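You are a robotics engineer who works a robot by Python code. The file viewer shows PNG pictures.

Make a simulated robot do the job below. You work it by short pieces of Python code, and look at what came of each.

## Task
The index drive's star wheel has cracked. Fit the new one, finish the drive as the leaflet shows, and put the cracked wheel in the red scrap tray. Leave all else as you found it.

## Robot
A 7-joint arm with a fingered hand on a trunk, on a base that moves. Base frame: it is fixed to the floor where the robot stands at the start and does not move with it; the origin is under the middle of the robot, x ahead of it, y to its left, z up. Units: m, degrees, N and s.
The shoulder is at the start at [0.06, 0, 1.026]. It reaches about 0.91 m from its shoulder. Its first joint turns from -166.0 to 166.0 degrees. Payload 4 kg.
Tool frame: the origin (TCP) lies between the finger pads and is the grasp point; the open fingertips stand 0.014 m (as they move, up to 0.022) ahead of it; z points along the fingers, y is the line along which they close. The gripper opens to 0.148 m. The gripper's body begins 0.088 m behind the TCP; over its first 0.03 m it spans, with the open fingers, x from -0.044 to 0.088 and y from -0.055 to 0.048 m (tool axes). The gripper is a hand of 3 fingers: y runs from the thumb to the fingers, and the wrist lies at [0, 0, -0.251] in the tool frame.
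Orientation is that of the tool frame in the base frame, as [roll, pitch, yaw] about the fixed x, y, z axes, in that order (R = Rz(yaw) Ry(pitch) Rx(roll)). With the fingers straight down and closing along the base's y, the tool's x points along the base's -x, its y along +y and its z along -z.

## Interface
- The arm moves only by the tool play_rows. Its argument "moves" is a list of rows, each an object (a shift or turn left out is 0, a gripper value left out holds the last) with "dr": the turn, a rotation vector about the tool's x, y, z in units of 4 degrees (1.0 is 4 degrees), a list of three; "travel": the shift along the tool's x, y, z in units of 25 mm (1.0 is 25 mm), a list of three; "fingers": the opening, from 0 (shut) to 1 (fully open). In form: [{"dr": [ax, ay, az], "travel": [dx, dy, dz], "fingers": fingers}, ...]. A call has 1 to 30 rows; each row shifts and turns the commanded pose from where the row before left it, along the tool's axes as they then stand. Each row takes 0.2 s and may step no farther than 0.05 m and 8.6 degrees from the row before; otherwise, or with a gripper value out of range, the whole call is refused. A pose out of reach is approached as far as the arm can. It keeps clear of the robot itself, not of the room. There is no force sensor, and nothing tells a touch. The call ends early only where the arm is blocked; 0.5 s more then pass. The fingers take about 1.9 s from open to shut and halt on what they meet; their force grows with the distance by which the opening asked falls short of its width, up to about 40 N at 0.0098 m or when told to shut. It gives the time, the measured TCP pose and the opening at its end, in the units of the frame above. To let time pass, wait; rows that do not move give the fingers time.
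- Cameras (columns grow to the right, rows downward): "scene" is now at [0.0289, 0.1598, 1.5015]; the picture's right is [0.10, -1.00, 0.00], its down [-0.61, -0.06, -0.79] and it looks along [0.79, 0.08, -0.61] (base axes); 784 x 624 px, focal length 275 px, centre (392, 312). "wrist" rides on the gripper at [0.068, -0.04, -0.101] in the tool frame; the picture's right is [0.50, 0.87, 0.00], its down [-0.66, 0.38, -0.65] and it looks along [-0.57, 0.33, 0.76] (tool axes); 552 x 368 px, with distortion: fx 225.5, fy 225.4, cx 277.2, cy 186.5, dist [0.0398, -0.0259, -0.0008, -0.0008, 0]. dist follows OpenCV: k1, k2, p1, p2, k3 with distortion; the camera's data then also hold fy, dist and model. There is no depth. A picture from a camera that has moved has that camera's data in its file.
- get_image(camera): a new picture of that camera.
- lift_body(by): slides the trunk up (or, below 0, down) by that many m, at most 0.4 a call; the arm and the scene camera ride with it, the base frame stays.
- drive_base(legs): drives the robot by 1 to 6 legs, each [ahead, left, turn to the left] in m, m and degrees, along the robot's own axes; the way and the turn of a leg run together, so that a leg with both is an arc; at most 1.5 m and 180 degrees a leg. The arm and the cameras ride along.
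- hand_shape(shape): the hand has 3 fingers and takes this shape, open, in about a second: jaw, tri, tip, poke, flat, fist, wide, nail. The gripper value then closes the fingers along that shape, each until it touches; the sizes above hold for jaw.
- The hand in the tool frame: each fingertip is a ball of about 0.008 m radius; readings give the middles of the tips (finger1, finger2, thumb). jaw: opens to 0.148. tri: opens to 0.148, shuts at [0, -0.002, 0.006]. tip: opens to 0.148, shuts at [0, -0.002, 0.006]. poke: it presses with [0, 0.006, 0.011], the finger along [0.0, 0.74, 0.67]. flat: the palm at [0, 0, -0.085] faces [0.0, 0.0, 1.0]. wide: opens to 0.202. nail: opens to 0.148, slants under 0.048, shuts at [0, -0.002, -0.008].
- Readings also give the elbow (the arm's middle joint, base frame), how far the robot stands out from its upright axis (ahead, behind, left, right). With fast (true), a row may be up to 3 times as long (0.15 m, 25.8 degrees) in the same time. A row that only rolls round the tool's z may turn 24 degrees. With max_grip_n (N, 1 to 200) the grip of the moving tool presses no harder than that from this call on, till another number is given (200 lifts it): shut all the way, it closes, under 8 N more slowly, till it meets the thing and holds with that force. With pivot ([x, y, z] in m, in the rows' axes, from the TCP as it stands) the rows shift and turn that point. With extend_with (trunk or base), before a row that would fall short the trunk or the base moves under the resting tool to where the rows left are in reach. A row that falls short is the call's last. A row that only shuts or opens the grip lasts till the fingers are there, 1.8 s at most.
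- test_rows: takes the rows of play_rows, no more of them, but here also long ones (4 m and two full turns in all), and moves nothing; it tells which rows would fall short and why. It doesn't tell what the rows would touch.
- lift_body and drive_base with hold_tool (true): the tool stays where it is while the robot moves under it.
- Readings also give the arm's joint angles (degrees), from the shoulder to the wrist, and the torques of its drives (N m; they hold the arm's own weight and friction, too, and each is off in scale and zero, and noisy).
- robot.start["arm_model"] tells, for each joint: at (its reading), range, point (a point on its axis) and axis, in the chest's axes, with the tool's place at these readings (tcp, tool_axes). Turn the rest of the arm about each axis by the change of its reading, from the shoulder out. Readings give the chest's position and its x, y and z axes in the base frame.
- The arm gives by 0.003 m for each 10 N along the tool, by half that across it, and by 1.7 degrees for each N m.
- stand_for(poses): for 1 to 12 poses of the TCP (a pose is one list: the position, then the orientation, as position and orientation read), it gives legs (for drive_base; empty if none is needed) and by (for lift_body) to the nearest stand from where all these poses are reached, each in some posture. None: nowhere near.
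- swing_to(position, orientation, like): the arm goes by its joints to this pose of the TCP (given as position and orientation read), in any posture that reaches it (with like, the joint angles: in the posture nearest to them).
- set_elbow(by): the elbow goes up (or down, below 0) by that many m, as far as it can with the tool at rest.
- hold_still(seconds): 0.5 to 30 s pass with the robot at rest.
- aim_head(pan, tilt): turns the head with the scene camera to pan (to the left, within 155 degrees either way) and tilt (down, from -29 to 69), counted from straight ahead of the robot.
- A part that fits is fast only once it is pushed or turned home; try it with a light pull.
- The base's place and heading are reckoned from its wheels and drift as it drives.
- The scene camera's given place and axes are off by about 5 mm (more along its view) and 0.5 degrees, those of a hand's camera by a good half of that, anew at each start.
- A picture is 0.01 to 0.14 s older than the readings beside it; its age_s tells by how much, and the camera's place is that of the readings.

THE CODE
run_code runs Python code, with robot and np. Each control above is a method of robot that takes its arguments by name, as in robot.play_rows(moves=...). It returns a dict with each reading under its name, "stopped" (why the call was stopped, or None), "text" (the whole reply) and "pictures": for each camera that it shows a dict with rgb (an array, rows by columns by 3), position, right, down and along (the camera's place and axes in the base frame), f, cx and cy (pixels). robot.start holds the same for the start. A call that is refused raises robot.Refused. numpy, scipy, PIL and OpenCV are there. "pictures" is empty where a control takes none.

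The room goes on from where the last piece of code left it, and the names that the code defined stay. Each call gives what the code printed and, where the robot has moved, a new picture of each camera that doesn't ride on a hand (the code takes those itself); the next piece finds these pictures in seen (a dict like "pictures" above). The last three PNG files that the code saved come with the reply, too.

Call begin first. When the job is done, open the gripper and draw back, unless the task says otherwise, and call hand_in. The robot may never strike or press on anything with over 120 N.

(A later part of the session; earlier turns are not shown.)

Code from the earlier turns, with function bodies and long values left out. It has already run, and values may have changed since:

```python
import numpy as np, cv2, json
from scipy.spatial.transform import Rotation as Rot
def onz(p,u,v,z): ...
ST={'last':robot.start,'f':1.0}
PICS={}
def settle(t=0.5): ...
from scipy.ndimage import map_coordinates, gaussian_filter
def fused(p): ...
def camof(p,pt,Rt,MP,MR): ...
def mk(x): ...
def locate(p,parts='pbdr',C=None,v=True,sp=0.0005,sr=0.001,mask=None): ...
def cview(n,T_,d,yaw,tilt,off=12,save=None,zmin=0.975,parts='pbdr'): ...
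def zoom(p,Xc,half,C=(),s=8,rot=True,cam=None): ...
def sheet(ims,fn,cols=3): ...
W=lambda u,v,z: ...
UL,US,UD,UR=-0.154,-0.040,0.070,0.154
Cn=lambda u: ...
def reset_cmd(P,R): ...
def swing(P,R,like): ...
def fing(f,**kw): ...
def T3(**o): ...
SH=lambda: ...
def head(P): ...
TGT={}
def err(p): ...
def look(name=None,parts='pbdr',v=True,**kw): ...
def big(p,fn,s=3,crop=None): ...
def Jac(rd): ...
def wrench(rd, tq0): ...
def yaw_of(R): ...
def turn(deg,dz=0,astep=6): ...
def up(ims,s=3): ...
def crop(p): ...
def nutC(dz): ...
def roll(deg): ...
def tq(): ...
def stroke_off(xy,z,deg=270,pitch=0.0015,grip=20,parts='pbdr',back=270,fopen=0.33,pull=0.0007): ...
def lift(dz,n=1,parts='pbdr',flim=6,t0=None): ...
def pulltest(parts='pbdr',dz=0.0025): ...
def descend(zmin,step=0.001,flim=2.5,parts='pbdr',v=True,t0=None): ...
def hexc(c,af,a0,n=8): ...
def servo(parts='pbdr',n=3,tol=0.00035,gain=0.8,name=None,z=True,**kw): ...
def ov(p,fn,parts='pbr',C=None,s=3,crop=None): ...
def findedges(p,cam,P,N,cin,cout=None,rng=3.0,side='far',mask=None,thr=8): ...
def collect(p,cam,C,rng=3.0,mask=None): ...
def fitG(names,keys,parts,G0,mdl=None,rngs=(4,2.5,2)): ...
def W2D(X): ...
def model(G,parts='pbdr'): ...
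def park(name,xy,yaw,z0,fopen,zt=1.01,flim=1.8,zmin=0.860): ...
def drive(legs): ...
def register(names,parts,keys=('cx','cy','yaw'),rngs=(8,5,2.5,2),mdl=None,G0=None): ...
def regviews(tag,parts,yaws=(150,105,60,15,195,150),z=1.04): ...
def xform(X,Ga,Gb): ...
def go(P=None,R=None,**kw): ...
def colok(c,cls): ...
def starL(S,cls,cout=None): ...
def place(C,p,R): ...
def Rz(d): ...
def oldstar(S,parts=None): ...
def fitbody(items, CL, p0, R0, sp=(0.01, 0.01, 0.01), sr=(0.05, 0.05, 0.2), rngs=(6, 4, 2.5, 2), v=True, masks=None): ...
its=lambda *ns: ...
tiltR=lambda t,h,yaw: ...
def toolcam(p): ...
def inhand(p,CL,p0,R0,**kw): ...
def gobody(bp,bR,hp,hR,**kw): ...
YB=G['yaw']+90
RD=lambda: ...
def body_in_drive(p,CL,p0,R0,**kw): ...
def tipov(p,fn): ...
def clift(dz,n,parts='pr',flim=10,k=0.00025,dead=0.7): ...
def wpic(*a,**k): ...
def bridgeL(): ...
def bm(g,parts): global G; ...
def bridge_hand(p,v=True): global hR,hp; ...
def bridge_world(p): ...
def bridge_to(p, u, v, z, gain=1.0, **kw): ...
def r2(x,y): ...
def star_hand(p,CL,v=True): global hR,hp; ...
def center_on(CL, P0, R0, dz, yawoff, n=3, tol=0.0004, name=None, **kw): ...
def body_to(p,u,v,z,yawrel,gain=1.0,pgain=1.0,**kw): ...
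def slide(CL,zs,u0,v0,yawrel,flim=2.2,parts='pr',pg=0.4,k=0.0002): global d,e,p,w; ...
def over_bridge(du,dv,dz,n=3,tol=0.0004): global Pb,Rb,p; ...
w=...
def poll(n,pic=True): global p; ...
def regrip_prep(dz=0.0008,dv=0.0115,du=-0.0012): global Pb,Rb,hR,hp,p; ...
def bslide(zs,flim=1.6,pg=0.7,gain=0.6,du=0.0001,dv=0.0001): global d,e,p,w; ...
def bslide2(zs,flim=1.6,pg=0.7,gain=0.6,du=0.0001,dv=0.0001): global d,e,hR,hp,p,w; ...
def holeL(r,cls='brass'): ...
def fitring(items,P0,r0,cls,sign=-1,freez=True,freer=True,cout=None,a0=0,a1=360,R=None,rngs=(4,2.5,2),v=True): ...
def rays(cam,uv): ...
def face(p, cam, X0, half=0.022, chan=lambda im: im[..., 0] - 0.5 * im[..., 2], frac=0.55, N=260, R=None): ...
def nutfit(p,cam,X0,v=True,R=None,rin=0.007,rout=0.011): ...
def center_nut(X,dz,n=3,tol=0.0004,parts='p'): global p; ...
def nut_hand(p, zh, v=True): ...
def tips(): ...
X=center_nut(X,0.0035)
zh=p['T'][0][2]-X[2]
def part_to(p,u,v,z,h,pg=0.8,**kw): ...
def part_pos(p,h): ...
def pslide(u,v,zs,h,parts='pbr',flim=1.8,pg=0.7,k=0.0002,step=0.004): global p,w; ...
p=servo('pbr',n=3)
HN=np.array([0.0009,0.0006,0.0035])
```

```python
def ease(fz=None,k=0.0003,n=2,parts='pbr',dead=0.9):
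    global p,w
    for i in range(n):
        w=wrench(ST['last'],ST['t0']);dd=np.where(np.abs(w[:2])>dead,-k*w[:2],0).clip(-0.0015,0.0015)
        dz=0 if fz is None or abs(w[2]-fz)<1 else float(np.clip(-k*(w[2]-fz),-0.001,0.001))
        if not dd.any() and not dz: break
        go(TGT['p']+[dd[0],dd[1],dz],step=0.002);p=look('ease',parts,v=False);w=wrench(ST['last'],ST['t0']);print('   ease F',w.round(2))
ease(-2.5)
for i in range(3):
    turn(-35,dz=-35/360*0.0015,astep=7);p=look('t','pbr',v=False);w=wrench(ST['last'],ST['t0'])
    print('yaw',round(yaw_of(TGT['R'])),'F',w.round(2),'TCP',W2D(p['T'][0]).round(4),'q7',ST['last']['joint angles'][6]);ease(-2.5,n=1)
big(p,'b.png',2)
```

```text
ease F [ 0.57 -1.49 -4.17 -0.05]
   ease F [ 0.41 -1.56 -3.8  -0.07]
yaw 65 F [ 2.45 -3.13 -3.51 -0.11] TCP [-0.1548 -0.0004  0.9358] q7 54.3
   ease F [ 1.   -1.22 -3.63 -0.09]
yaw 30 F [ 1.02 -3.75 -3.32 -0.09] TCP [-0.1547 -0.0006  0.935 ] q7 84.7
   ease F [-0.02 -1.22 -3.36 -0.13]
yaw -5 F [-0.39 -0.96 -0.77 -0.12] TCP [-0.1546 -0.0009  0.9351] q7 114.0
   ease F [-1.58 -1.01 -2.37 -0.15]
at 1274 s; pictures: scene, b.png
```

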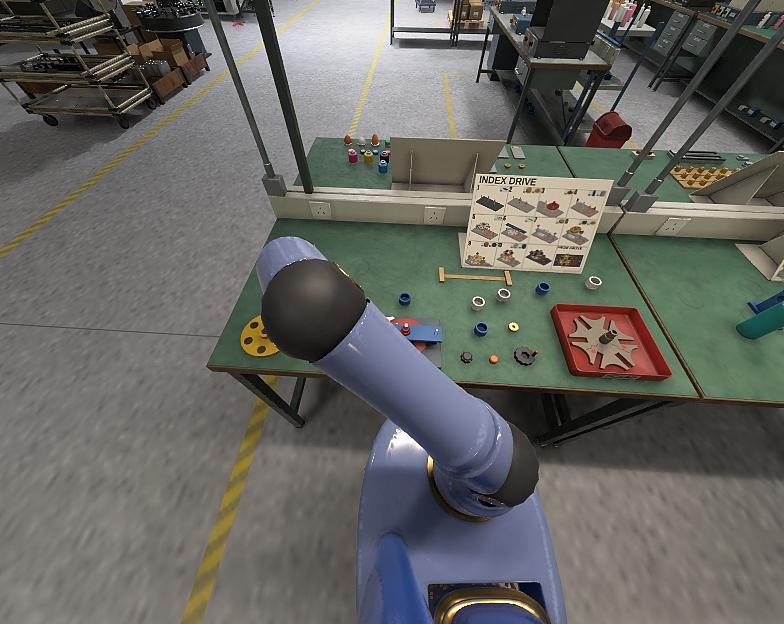

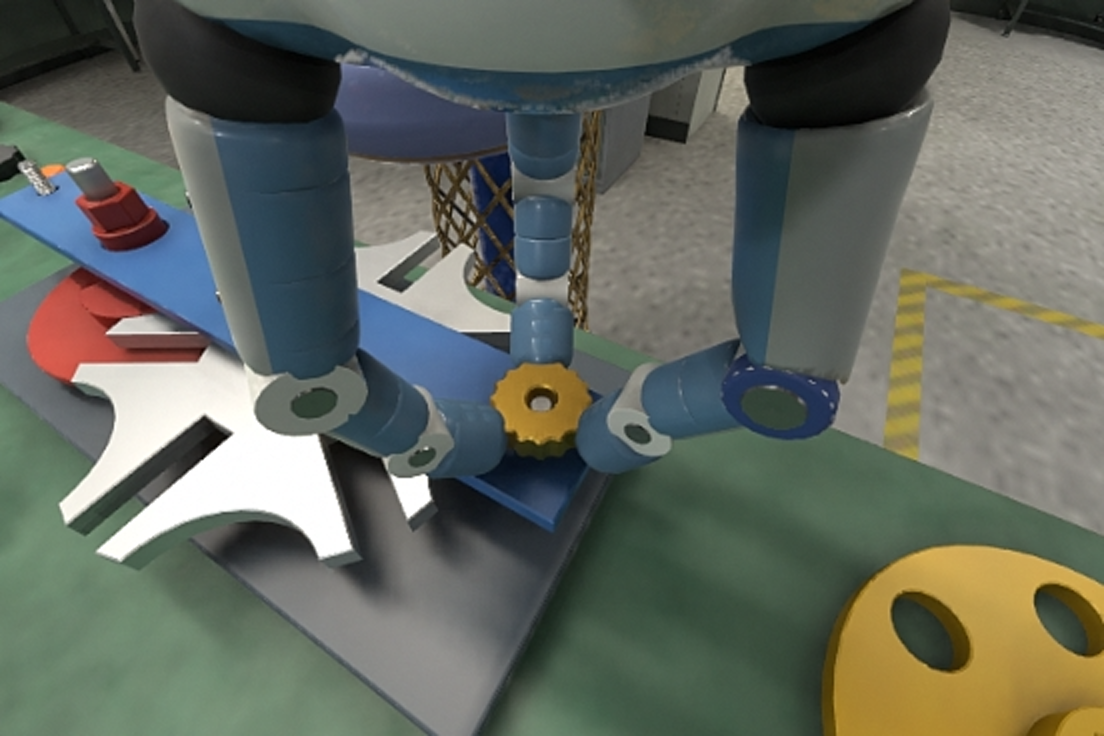

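```python
P0=TGT['p'].copy()
for dz in (0.0015,0.003):
    go(P0+[0,0,dz],step=0.001);p=look('t','pbr',v=False);print(W2D(p['T'][0]).round(4),wrench(ST['last'],ST['t0']).round(2))
go(P0+[0,0,0.0007],step=0.001)
fing(0.33);p=look('t','pbr');print(wrench(ST['last'],ST['t0']).round(2))
def nut_z(p,U,z0):
    # height of the nut's top face, given that it is centred on the stud
    z=z0
    for i in range(2):
        co,ro,ci,ri=nutfit(p,p['cam'],W(U,0,z),v=False)
        o=p['cam']['position'];X=W(U,0,z);hdir=(X-o)[:2];hh=np.linalg.norm(hdir);hdir/=hh
        z+=float(co@hdir)*(o[2]-z)/hh
    return z,ro,co
print(nut_z(p,UL,0.932))
big(p,'b.png',2)
```

```text
[-0.155  -0.0006  0.9353] [-0.45 -0.46 -1.11 -0.14]
[-0.1545 -0.0009  0.9355] [-0.07 -0.36  4.82 -0.12]
look n 104 err mm [ 0.76 -0.69 -0.08] deg [-0.02 -0.04  0.11] w 0.0496 tq [-0.05, -15.95, -2.86, -4.93, -0.01, -0.03, -0.01]
[ 0.65 -1.46 -0.03 -0.11]
(np.float64(0.9305469796570852), np.float64(0.014245761326067639), array([-0.    ,  0.0001]))
at 1280 s; pictures: scene, b.png
```

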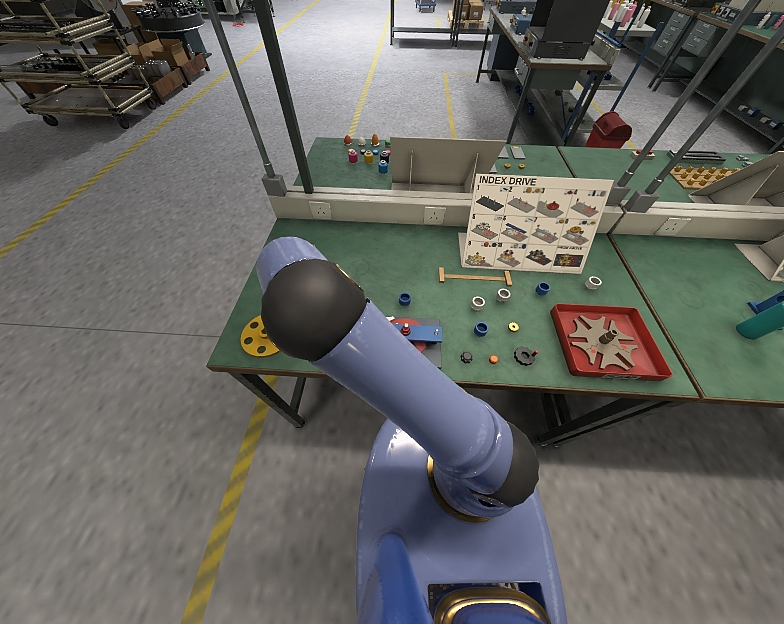

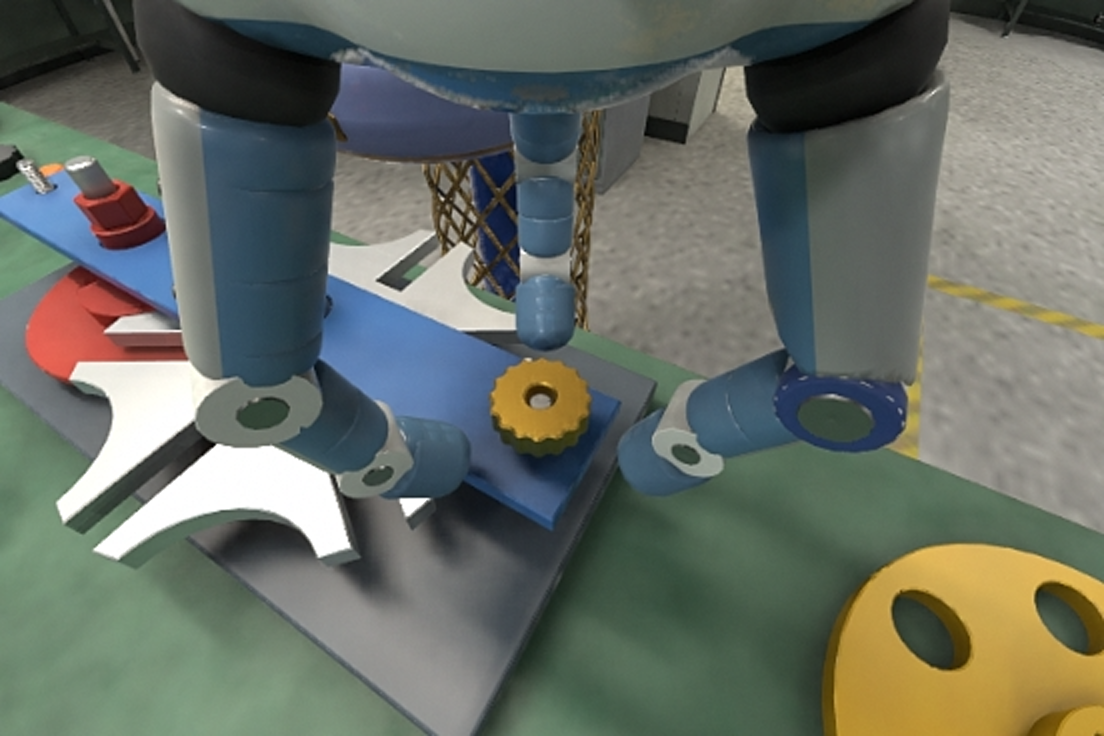

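```python
def stroke_on(U,z,deg=270,back=270,grip=20,parts='pbr',fopen=0.33,piece=90,tlim=0.2,push=0.0003,rel=True):
    global p,w
    if back: roll(back)
    go(W(U,0,z));p=servo(parts,n=2,tol=0.0005,v=False);ST['t0']=tq()
    fing(0,max_grip_n=grip);done=0;hit=False
    while done<deg-1e-6:
        a=min(piece,deg-done);turn(-a,dz=-a/360*0.0015-(push if done==0 else 0),astep=8);done+=a
        p=look('so',parts,v=False);w=wrench(ST['last'],ST['t0']);t7=tq()[6]-ST['t0'][6]
        print('   yaw',round(yaw_of(TGT['R'])),'F',w[:3].round(1),'t7',round(t7,2),'TCP',W2D(p['T'][0]).round(4),'q7',ST['last']['joint angles'][6],'w',ST['last']['grip_width'])
        if abs(t7)>tlim: hit=True;break
        if np.abs(w[:2]).max()>3: ease(None,n=1,parts=parts)
    if rel and not hit: fing(fopen);p=look('so_rel',parts,v=False)
    return hit,done
zt=0.9325;TOT=105
for k in range(3):
    hit,dn=stroke_on(UL,zt+0.0033,back=260 if k==0 else 270);TOT+=dn;zt-=dn/360*0.0015
    print(k,hit,'total',TOT,'zt',round(zt,4),'seen',np.round(nut_z(p,UL,zt)[0],4))
    if hit: break
big(p,'b.png',2)
```

```text
   yaw 165 F [ 1.4 -3.4  0.8] t7 0.05 TCP [-0.1539 -0.0011  0.9361] q7 -30.8 w 0.0258
   ease F [ 1.41 -1.32  0.31 -0.1 ]
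   yaw 75 F [ 1.5 -4.5  4.1] t7 0.04 TCP [-0.1565 -0.0006  0.9361] q7 46.2 w 0.0258
   ease F [-0.74 -2.14  3.55 -0.15]
   yaw -15 F [-4.7 -2.2  5.1] t7 0.04 TCP [-0.1556  0.0006  0.9353] q7 123.6 w 0.0257
   ease F [-2.84 -0.82  5.17 -0.21]
0 False total 375 zt 0.9314 seen 0.9296
   yaw 165 F [ 1.8 -1.   0.1] t7 0.02 TCP [-0.154   0.0001  0.9344] q7 -31.5 w 0.0271
   yaw 75 F [ 3.4 -5.3  3.1] t7 0.06 TCP [-0.1549 -0.0002  0.9347] q7 46.3 w 0.0274
   ease F [-0.15 -2.76  2.47 -0.17]
   yaw -15 F [-1.9 -2.   5.2] t7 0.05 TCP [-0.1556  0.0002  0.9343] q7 123.5 w 0.027
1 False total 645 zt 0.9302 seen 0.9286
   yaw 165 F [ 4.5 -2.   0.4] t7 0.05 TCP [-0.1538 -0.0001  0.933 ] q7 -30.5 w 0.0257
   ease F [ 2.67 -0.91  2.08 -0.05]
   yaw 75 F [ 0.3 -6.3  3.8] t7 0.03 TCP [-0.1564 -0.0012  0.9335] q7 46.0 w 0.0253
   ease F [-1.13 -3.1   3.1  -0.09]
   yaw -15 F [-4.7 -3.1  5.4] t7 0.05 TCP [-0.1559  0.0012  0.9329] q7 122.9 w 0.0252
   ease F [-1.97 -1.2   4.91 -0.2 ]
2 False total 915 zt 0.9291 seen 0.9279
at 1344 s; pictures: scene, b.png
```

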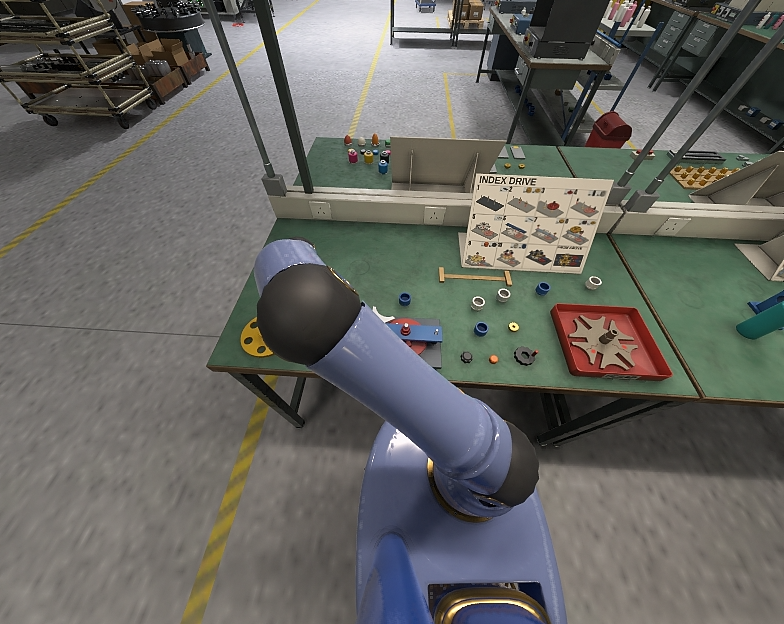

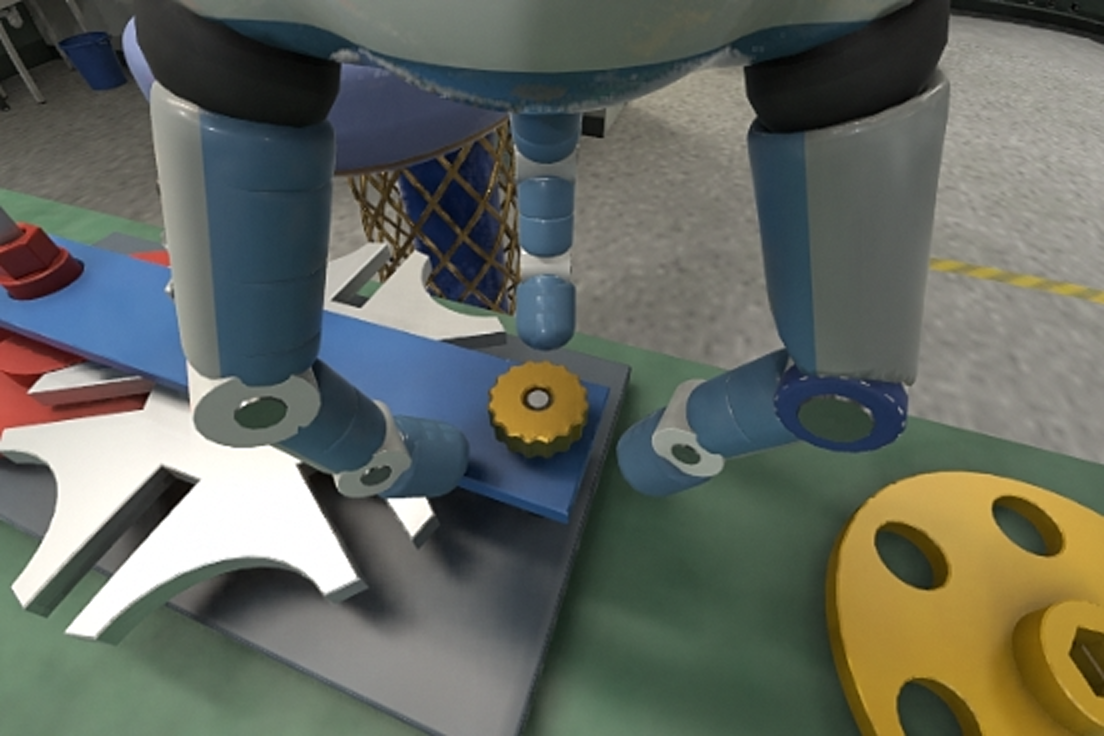

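```python
def stroke_on(U,z,deg=270,back=270,grip=20,parts='pbr',fopen=0.33,piece=90,tlim=0.2,extra=0.0015,rel=True):
    global p,w
    if back: roll(back)
    go(W(U,0,z));p=servo(parts,n=2,tol=0.0005,v=False);ST['t0']=tq()
    fing(0,max_grip_n=grip);done=0;hit=False
    while done<deg-1e-6:
        a=min(piece,deg-done);turn(-a,dz=-a/360*0.0015-extra*a/270,astep=8);done+=a
        p=look('so',parts,v=False);w=wrench(ST['last'],ST['t0']);t7=tq()[6]-ST['t0'][6]
        print('   yaw',round(yaw_of(TGT['R'])),'F',w[:3].round(1),'t7',round(t7,2),'TCP',W2D(p['T'][0]).round(4),'q7',ST['last']['joint angles'][6],'w',ST['last']['grip_width'])
        if abs(t7)>tlim: hit=True;break
        if np.abs(w[:2]).max()>3: ease(None,n=1,parts=parts)
    if rel and not hit: fing(fopen);p=look('so_rel',parts,v=False)
    return hit,done
for k in range(3):
    hit,dn=stroke_on(UL,max(zt+0.0033,0.9312),piece=67.5 if k==0 else 34);TOT+=dn;zt-=dn/360*0.0015
    print(k,hit,'total',TOT,'zt',round(zt,4),'seen',np.round(nut_z(p,UL,zt)[0],4))
    if hit: break
big(p,'b.png',3)
```

```text
yaw -172 F [ 3.2 -3.2 -0.7] t7 0.02 TCP [-0.1541 -0.0009  0.932 ] q7 -49.7 w 0.0264
   ease F [ 1.86 -1.94 -1.47 -0.09]
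   yaw 120 F [ 0.8 -7.1 -0.8] t7 0.04 TCP [-0.1557 -0.0011  0.9326] q7 7.7 w 0.026
   ease F [ 0.77 -5.07 -0.22 -0.12]
   yaw 53 F [-3.2 -4.4 -1.1] t7 0.03 TCP [-0.1553  0.0006  0.9312] q7 64.4 w 0.0261
   ease F [-1.41 -3.08 -0.92 -0.17]
   yaw -15 F [-3.2  1.1 -1.9] t7 0.05 TCP [-0.1555  0.002   0.9315] q7 123.1 w 0.0264
   ease F [-1.47 -0.52 -0.03 -0.21]
0 False total 1185.0 zt 0.928 seen 0.9267
   yaw -139 F [ 1.3 -0.5 -0. ] t7 0.03 TCP [-0.1541 -0.0007  0.9313] q7 -78.3 w 0.0268
   yaw -173 F [ 3.  -2.7  2.4] t7 0.02 TCP [-0.1543 -0.0007  0.9311] q7 -49.0 w 0.0267
   ease F [ 1.75 -1.12  0.46 -0.07]
   yaw 153 F [ 1.1 -4.5  0.1] t7 0.04 TCP [-0.155  -0.0013  0.9311] q7 -20.4 w 0.0272
   ease F [-1.37 -2.28 -0.32 -0.09]
   yaw 119 F [-2.2 -4.   0.2] t7 0.05 TCP [-0.1561 -0.001   0.9312] q7 8.5 w 0.0273
   ease F [-0.17 -1.63 -0.28 -0.1 ]
   yaw 85 F [-2.  -0.9 -1.5] t7 0.03 TCP [-0.1571 -0.0002  0.9311] q7 38.3 w 0.0271
   yaw 51 F [-4.   0.7 -0.8] t7 0.02 TCP [-0.1558  0.0008  0.9298] q7 66.1 w 0.0271
   ease F [-2.29 -0.83 -1.14 -0.21]
   yaw 17 F [-3.   0.2 -0.1] t7 0.04 TCP [-0.1551  0.0012  0.9294] q7 95.4 w 0.0271
   yaw -15 F [-1.9  2.7  0.5] t7 0.06 TCP [-0.1554  0.0017  0.93  ] q7 122.8 w 0.0274
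1 False total 1455.0 zt 0.9269 seen 0.9261
   yaw -139 F [ 1.2 -2.4 -0.7] t7 0.07 TCP [-0.1541 -0.0006  0.9303] q7 -78.6 w 0.0266
   yaw -173 F [ 3.4 -2.5 -1. ] t7 0.19 TCP [-0.1547 -0.0003  0.9298] q7 -49.3 w 0.0266
   ease F [ 1.74 -0.72 -0.27 -0.24]
   yaw 153 F [ 1.  -3.5 -0.2] t7 0.33 TCP [-0.1548 -0.0008  0.9305] q7 -21.2 w 0.0262
2 True total 1557.0 zt 0.9264 seen 0.9281
at 1410 s; pictures: scene, b.png
```

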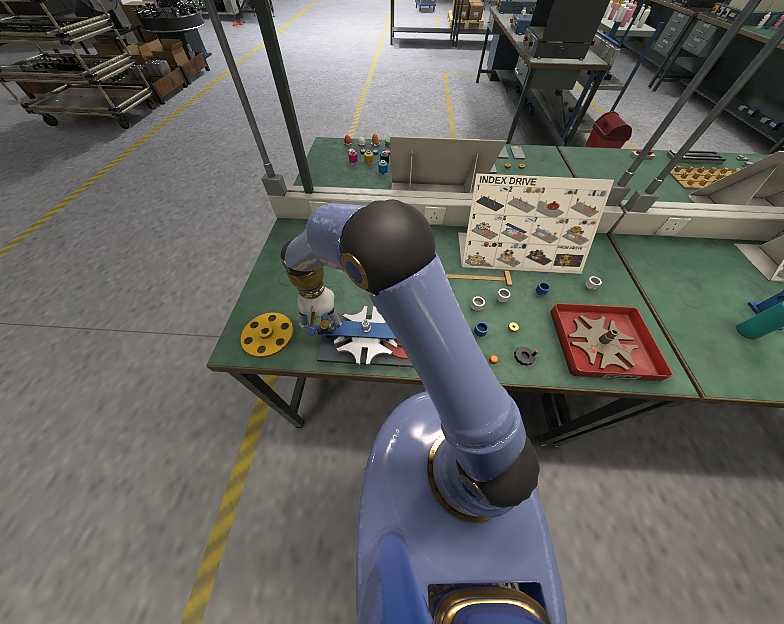

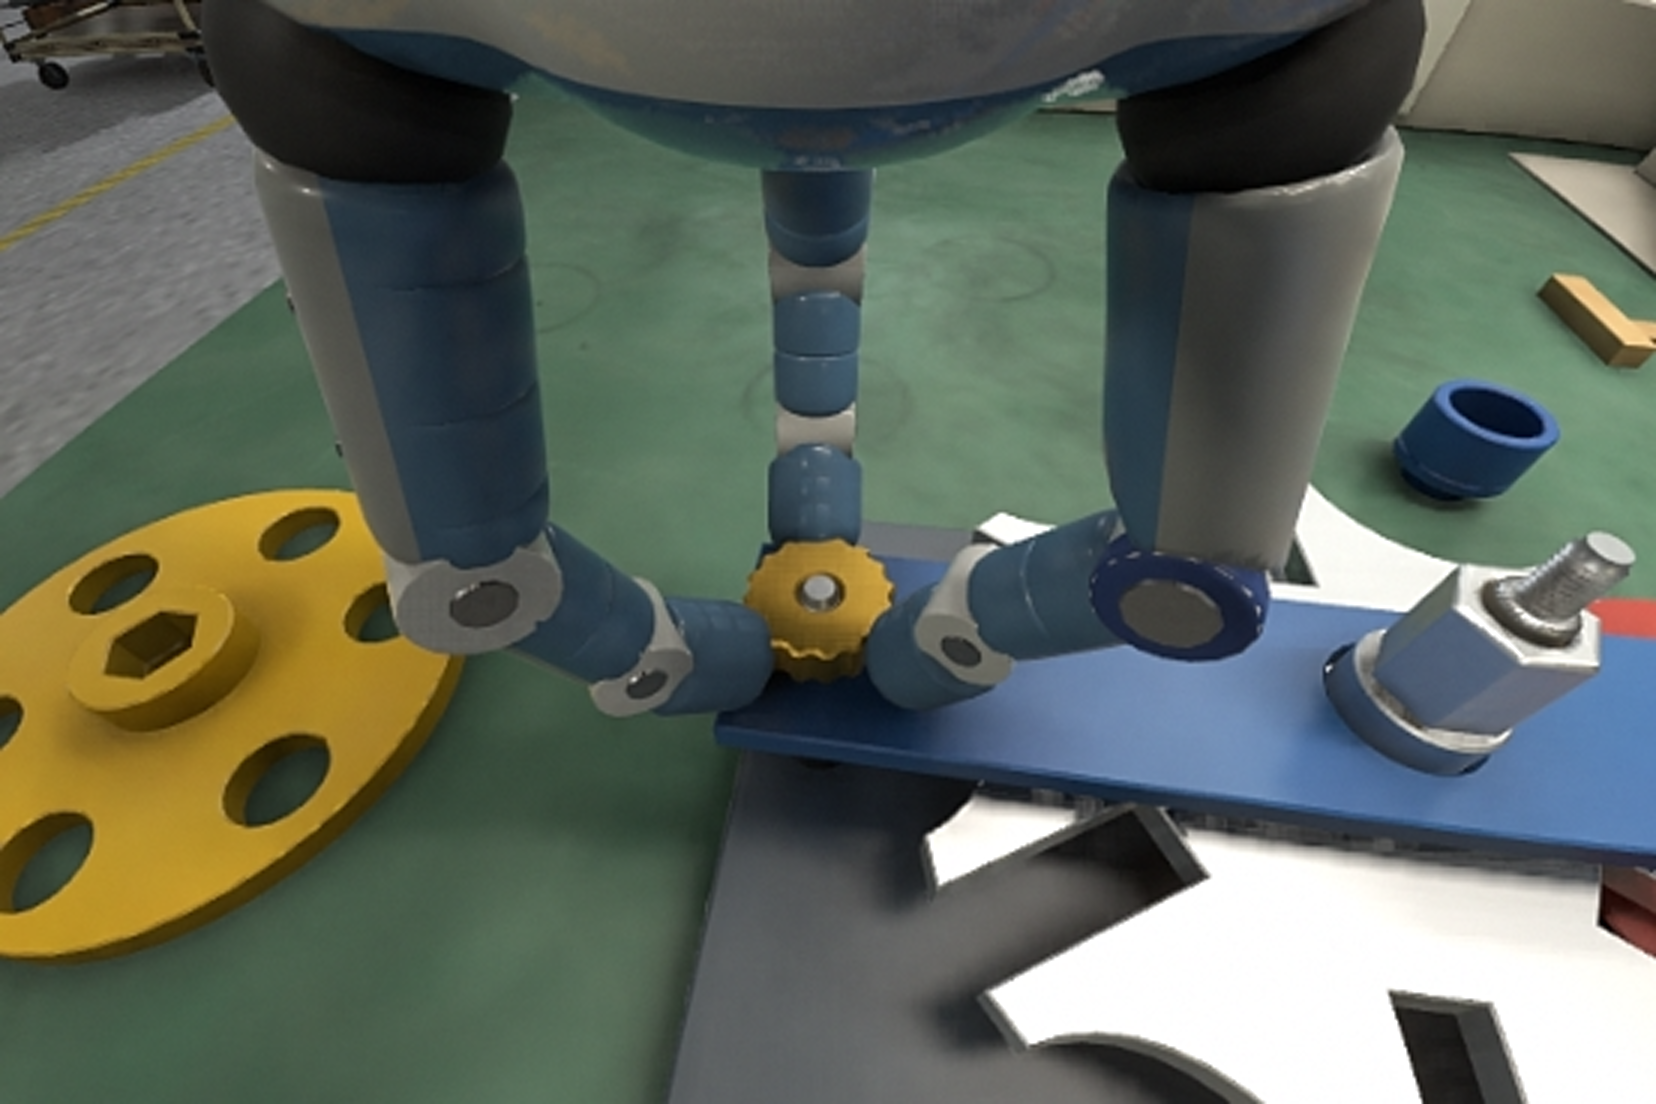

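```python
def teeth(p,U,z,N=16):
    im,g=face(p,p['cam'],W(U,0,z));c=im[...,0]-im[...,2];px=g[1]-g[0]
    co,ro,ci,ri=nutfit(p,p['cam'],W(U,0,z),v=False)
    a=np.radians(np.arange(0,360,1.0));s=0
    for r in (0.0133,0.0137,0.0141): s=s+map_coordinates(c,[(co[1]+r*np.sin(a)-g[0])/px,(co[0]+r*np.cos(a)-g[0])/px],order=1)
    s=s-np.convolve(np.r_[s[-23:],s,s[:23]],np.ones(23)/23,'same')[23:-23]
    F=[(s*np.exp(-1j*n*a)).sum() for n in (14,15,16,17,18,20)]
    return round(-np.degrees(np.angle(F[2]))/16,1),np.round(np.abs(F)).astype(int).tolist()
print(teeth(p,UL,0.927))
for i in range(2):
    turn(-8,astep=4);p=look('so','pbr',v=False);print(round(yaw_of(TGT['R'])),round(tq()[6]-ST['t0'][6],2),teeth(p,UL,0.927),wrench(ST['last'],ST['t0']).round(2))
big(p,'b.png',2)
```

```text
(np.float64(10.8), [1219, 5247, 4307, 1921, 1740, 810])
145 0.31 (np.float64(4.6), [2081, 2198, 8325, 1199, 1242, 552]) [ 1.18  0.58 -0.06 -0.38]
137 0.28 (np.float64(3.8), [1850, 1893, 9232, 664, 1009, 293]) [ 1.23  2.31 -0.31 -0.35]
at 1413 s; pictures: scene, b.png
```

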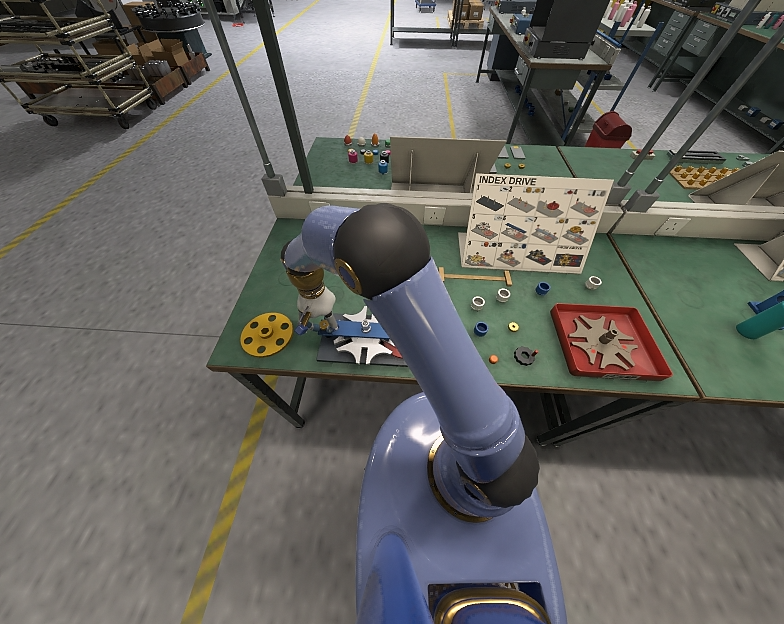

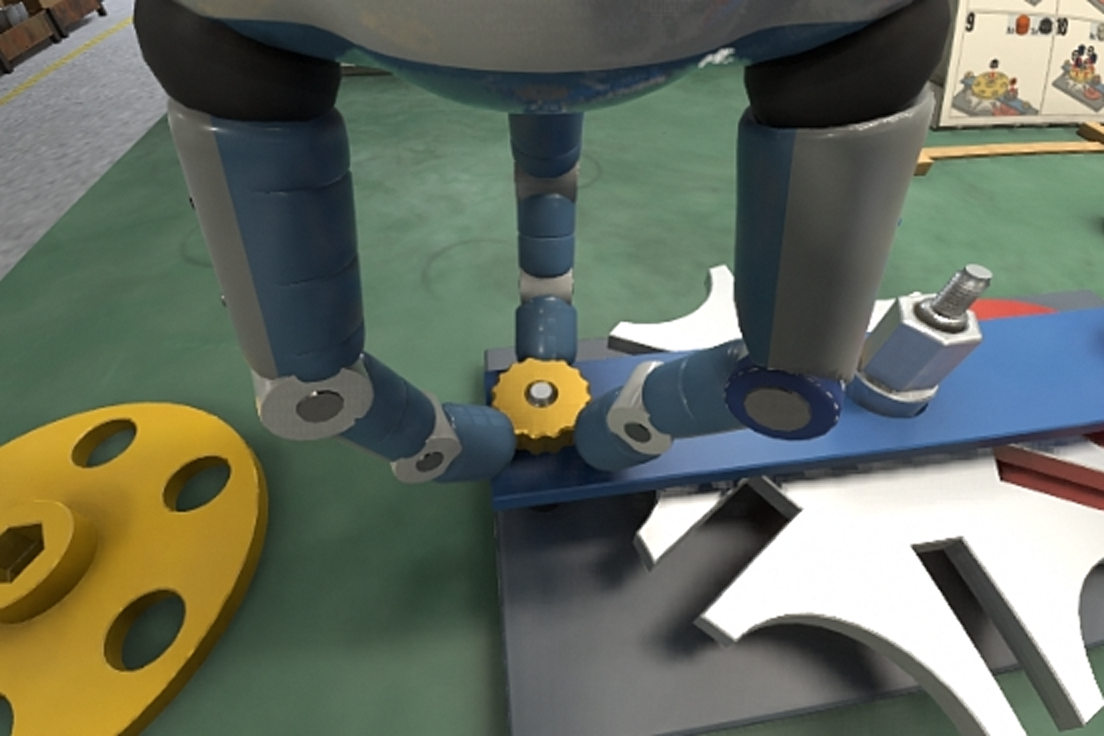

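```python
fing(0.33);p=look('so','pbr',v=False);print('free',teeth(p,UL,0.927))
go(W(UL,0,0.9305));p=servo('pbr',n=2,tol=0.0005,v=False);ST['t0']=tq();print(teeth(p,UL,0.927))
fing(0,max_grip_n=32)
for i in range(4):
    turn(-7,astep=4);p=look('so','pbr',v=False);t7=tq()[6]-ST['t0'][6];print(round(yaw_of(TGT['R'])),round(t7,2),teeth(p,UL,0.927),wrench(ST['last'],ST['t0']).round(2))
    if t7>0.48: break
fing(0.33);p=look('so','pbr',v=False);print('free',teeth(p,UL,0.927),nut_z(p,UL,0.927))
big(p,'b.png',2)
```

```text
free (np.float64(4.7), [1069, 3011, 11159, 1388, 313, 820])
(np.float64(4.6), [1282, 2872, 10886, 970, 565, 503])
130 0.12 (np.float64(4.5), [1747, 2478, 7162, 712, 1514, 628]) [ 0.65  1.73  7.15 -0.13]
123 0.31 (np.float64(3.9), [1203, 4309, 4242, 2556, 3300, 1404]) [ 0.51  0.71  5.51 -0.32]
116 0.07 (np.float64(7.5), [1752, 990, 2134, 1110, 2157, 1035]) [18.62 -9.56  4.74 -0.08]
109 -0.02 (np.float64(5.9), [3007, 205, 1524, 132, 1713, 1079]) [ 19.51 -11.5    3.91  -0.05]
free (np.float64(-0.8), [829, 853, 9678, 791, 1192, 947]) (np.float64(0.9270265414310249), np.float64(0.014128233122564563), array([0.0003, 0.0003]))
at 1427 s; pictures: scene, b.png
```

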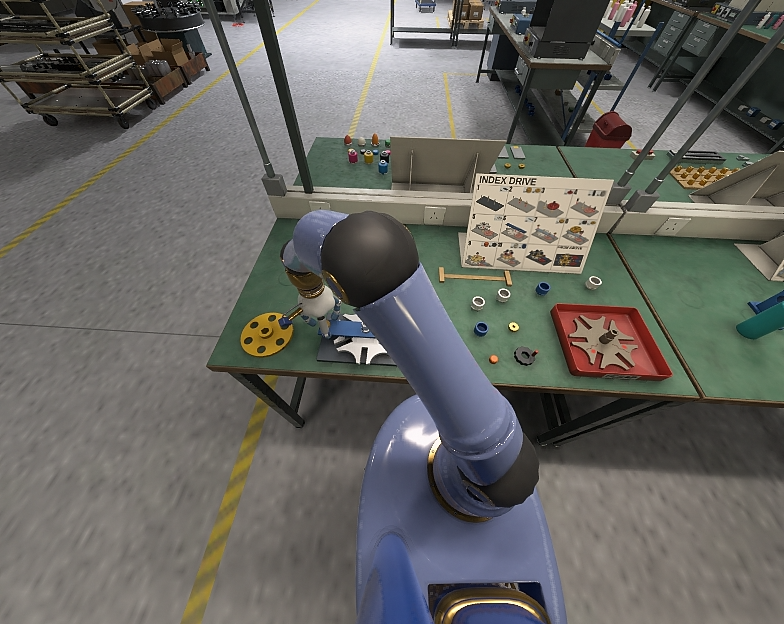

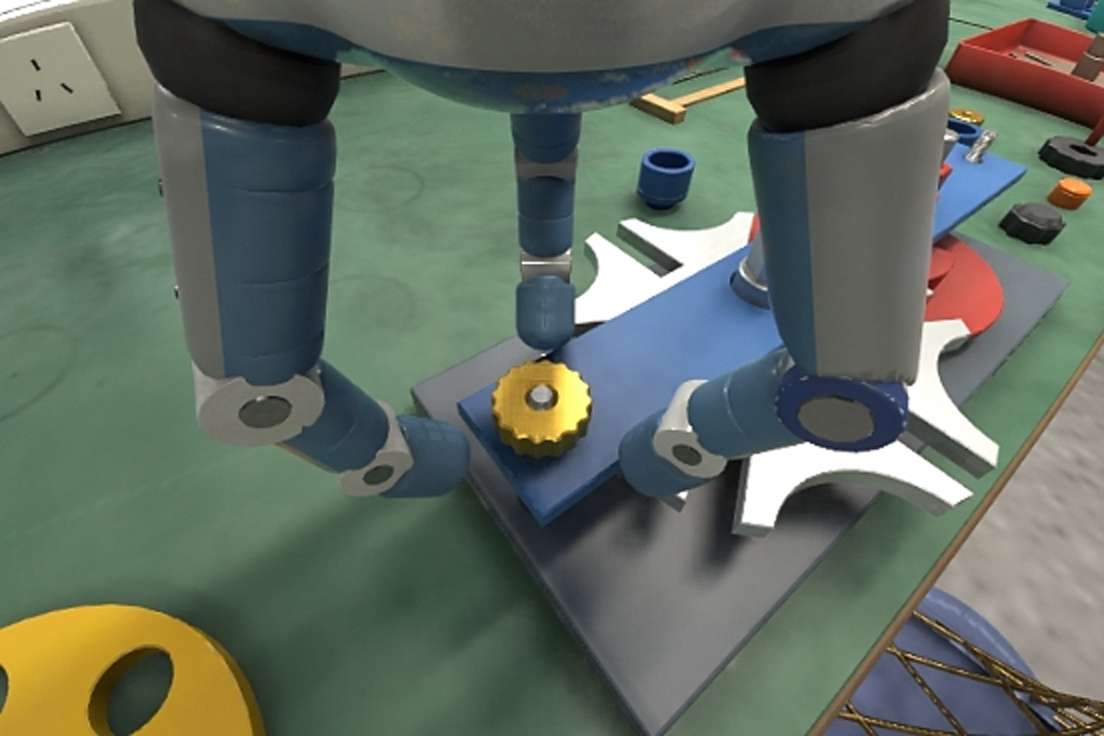

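```python
go(W(UL,0,0.99),step=0.015);fing(0.9,max_grip_n=20)
go([*W(US+0.02,-0.01,0)[:2],1.01],YB+30,step=0.03)
settle();p=wpic('chk2');locate(p,'pbr',sp=0.003,sr=0.005);print('fused',fused(p)[0].round(4),'vis',p['T'][0].round(4),np.degrees((p['T'][1]*fused(p)[1].inv()).as_rotvec()).round(2))
q=PICS['ns_chk'];locate(q,'pr',sp=0.003,sr=0.005);print('before: fused',fused(q)[0].round(4),'vis',q['T'][0].round(4),np.degrees((q['T'][1]*fused(q)[1].inv()).as_rotvec()).round(2))
big(p,'a.png',2)
fing(0.36)
go([0.6275,0.0431,1.0],110,step=0.04)
go([0.6275,0.0431,0.905],110,step=0.025)
p=look('br_over','p');big(p,'b.png',2)
```

```text
loc n 160 med 0.07 d [ 0.06 -0.36  0.17] sd [0.24 0.71 0.16]
fused [0.5795 0.4659 1.0095] vis [0.5795 0.4656 1.0097] [ 0.15 -0.05  0.08]
loc n 110 med 0.14 d [ 0.52 -1.06 -0.17] sd [0.63 0.64 0.2 ]
before: fused [0.5809 0.464  1.0089] vis [0.5814 0.4629 1.0088] [ 0.14 -0.09 -0.1 ]
look n 0 err mm [ 0.55 -0.4  -1.54] deg [-0.04  0.19  0.18] w 0.0523 tq [-0.24, -14.85, -1.65, -4.68, -0.03, 0.03, 0.02]
at 1439 s; pictures: scene, a.png, b.png
```

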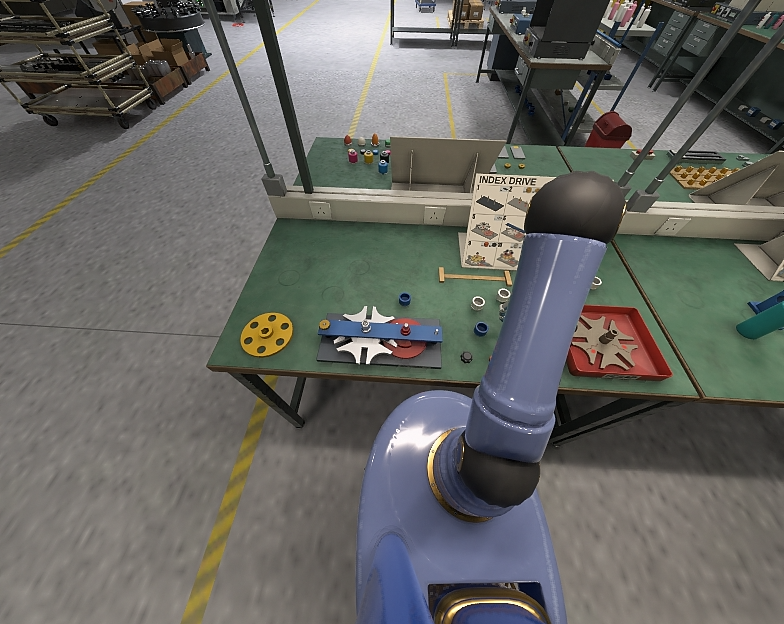

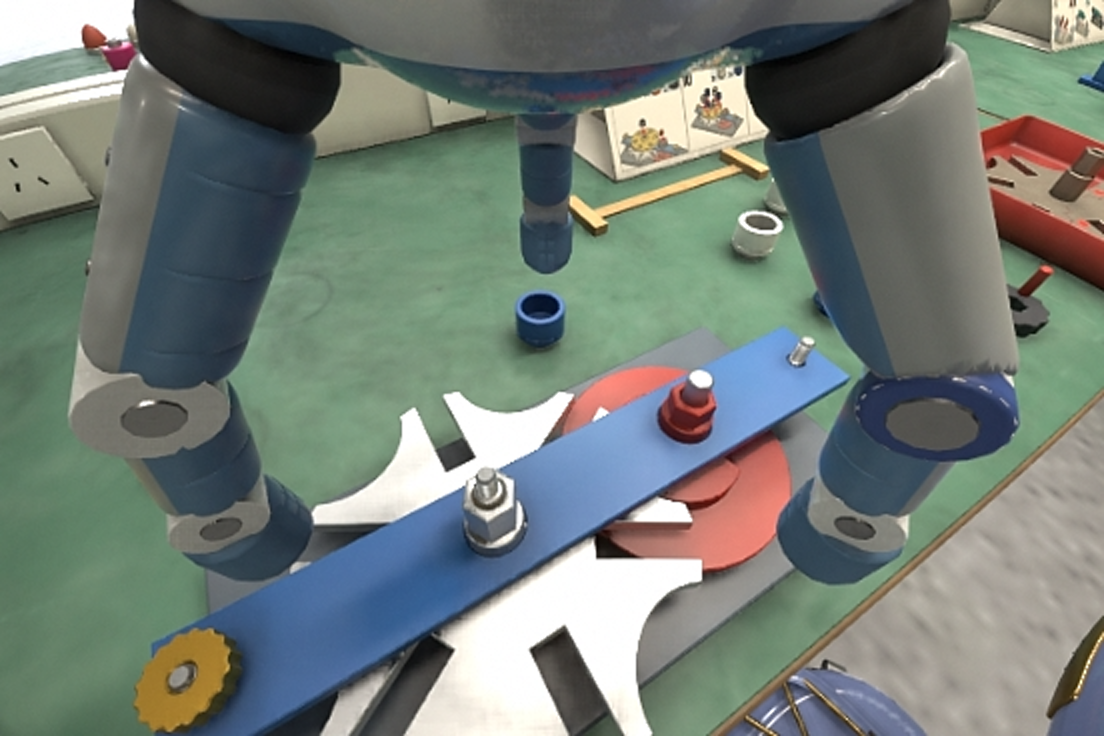

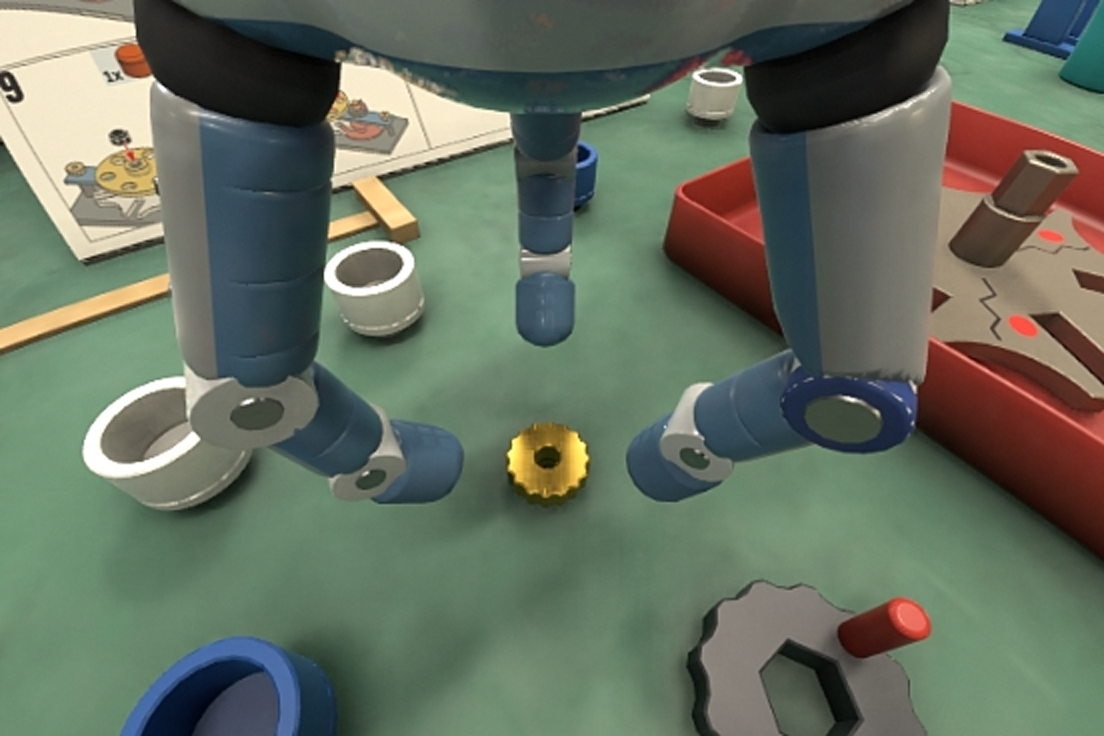

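```python
X=onz(p['cam'],*r2(548,457),0.8635);print(X)
go(TGT['p']+np.r_[(X-p['T'][0])[:2],-0.026],step=0.012);p=look('cn','p',v=False);ST['t0']=tq()
e=X+[0,0,0.0035]-p['T'][0];print(e);go(TGT['p']+e,step=0.005);p=look('cn','p',v=False)
e=X+[0,0,0.0035]-p['T'][0];print(e,wrench(ST['last'],ST['t0']).round(2))
if np.abs(e).max()>0.0006: go(TGT['p']+0.8*e,step=0.005);p=look('cn','p',v=False)
big(p,'a.png',2)
fing(0,max_grip_n=20);p=look('brg','p',v=False);zh=p['T'][0][2]-X[2];print(zh,wrench(ST['last'],ST['t0']).round(2))
go(TGT['p']+[0,0,0.012],step=0.004)
go([*TGT['p'][:2],0.985],step=0.025)
go(W(UR,0,0.985),150,step=0.03)
go(W(UR,0,0.958),step=0.012)
p=servo('pbr',n=3);nut_hand(p,0.0035);ST['t0']=tq()
big(p,'b.png',3)
```

```text
[0.6281 0.0415 0.8635]
[-0.0018 -0.0001 -0.0109]
[ 0.0013 -0.0015  0.0008] [-0.02  0.3   0.26  0.01]
0.004126716419234566 [-0.16  0.05  1.18 -0.01]
look n 69 err mm [ 0.89 -0.18 -1.  ] deg [ 0.09 -0.06 -0.19] w 0.0248 tq [-0.01, -10.43, -0.23, -4.79, -0.04, 0.03, 0.0]
look n 75 err mm [ 0.11  0.41 -0.75] deg [ 0.09 -0.08 -0.23] w 0.0248 tq [-0.25, -10.01, -0.21, -4.89, -0.04, 0.0, -0.01]
look n 73 err mm [0.13 0.5  0.03] deg [ 0.06 -0.03  0.25] w 0.0248 tq [-0.23, -10.09, -0.1, -4.92, -0.04, 0.04, 0.01]
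   nut in hand hole [-0.26  0.96  3.5 ] outer [-1.91  1.04  3.5 ] r 13.13 4.75 tips centre [0.03 0.54] tipz [6.  5.3 5.3] w 0.0248
at 1453 s; pictures: scene, a.png, b.png
```

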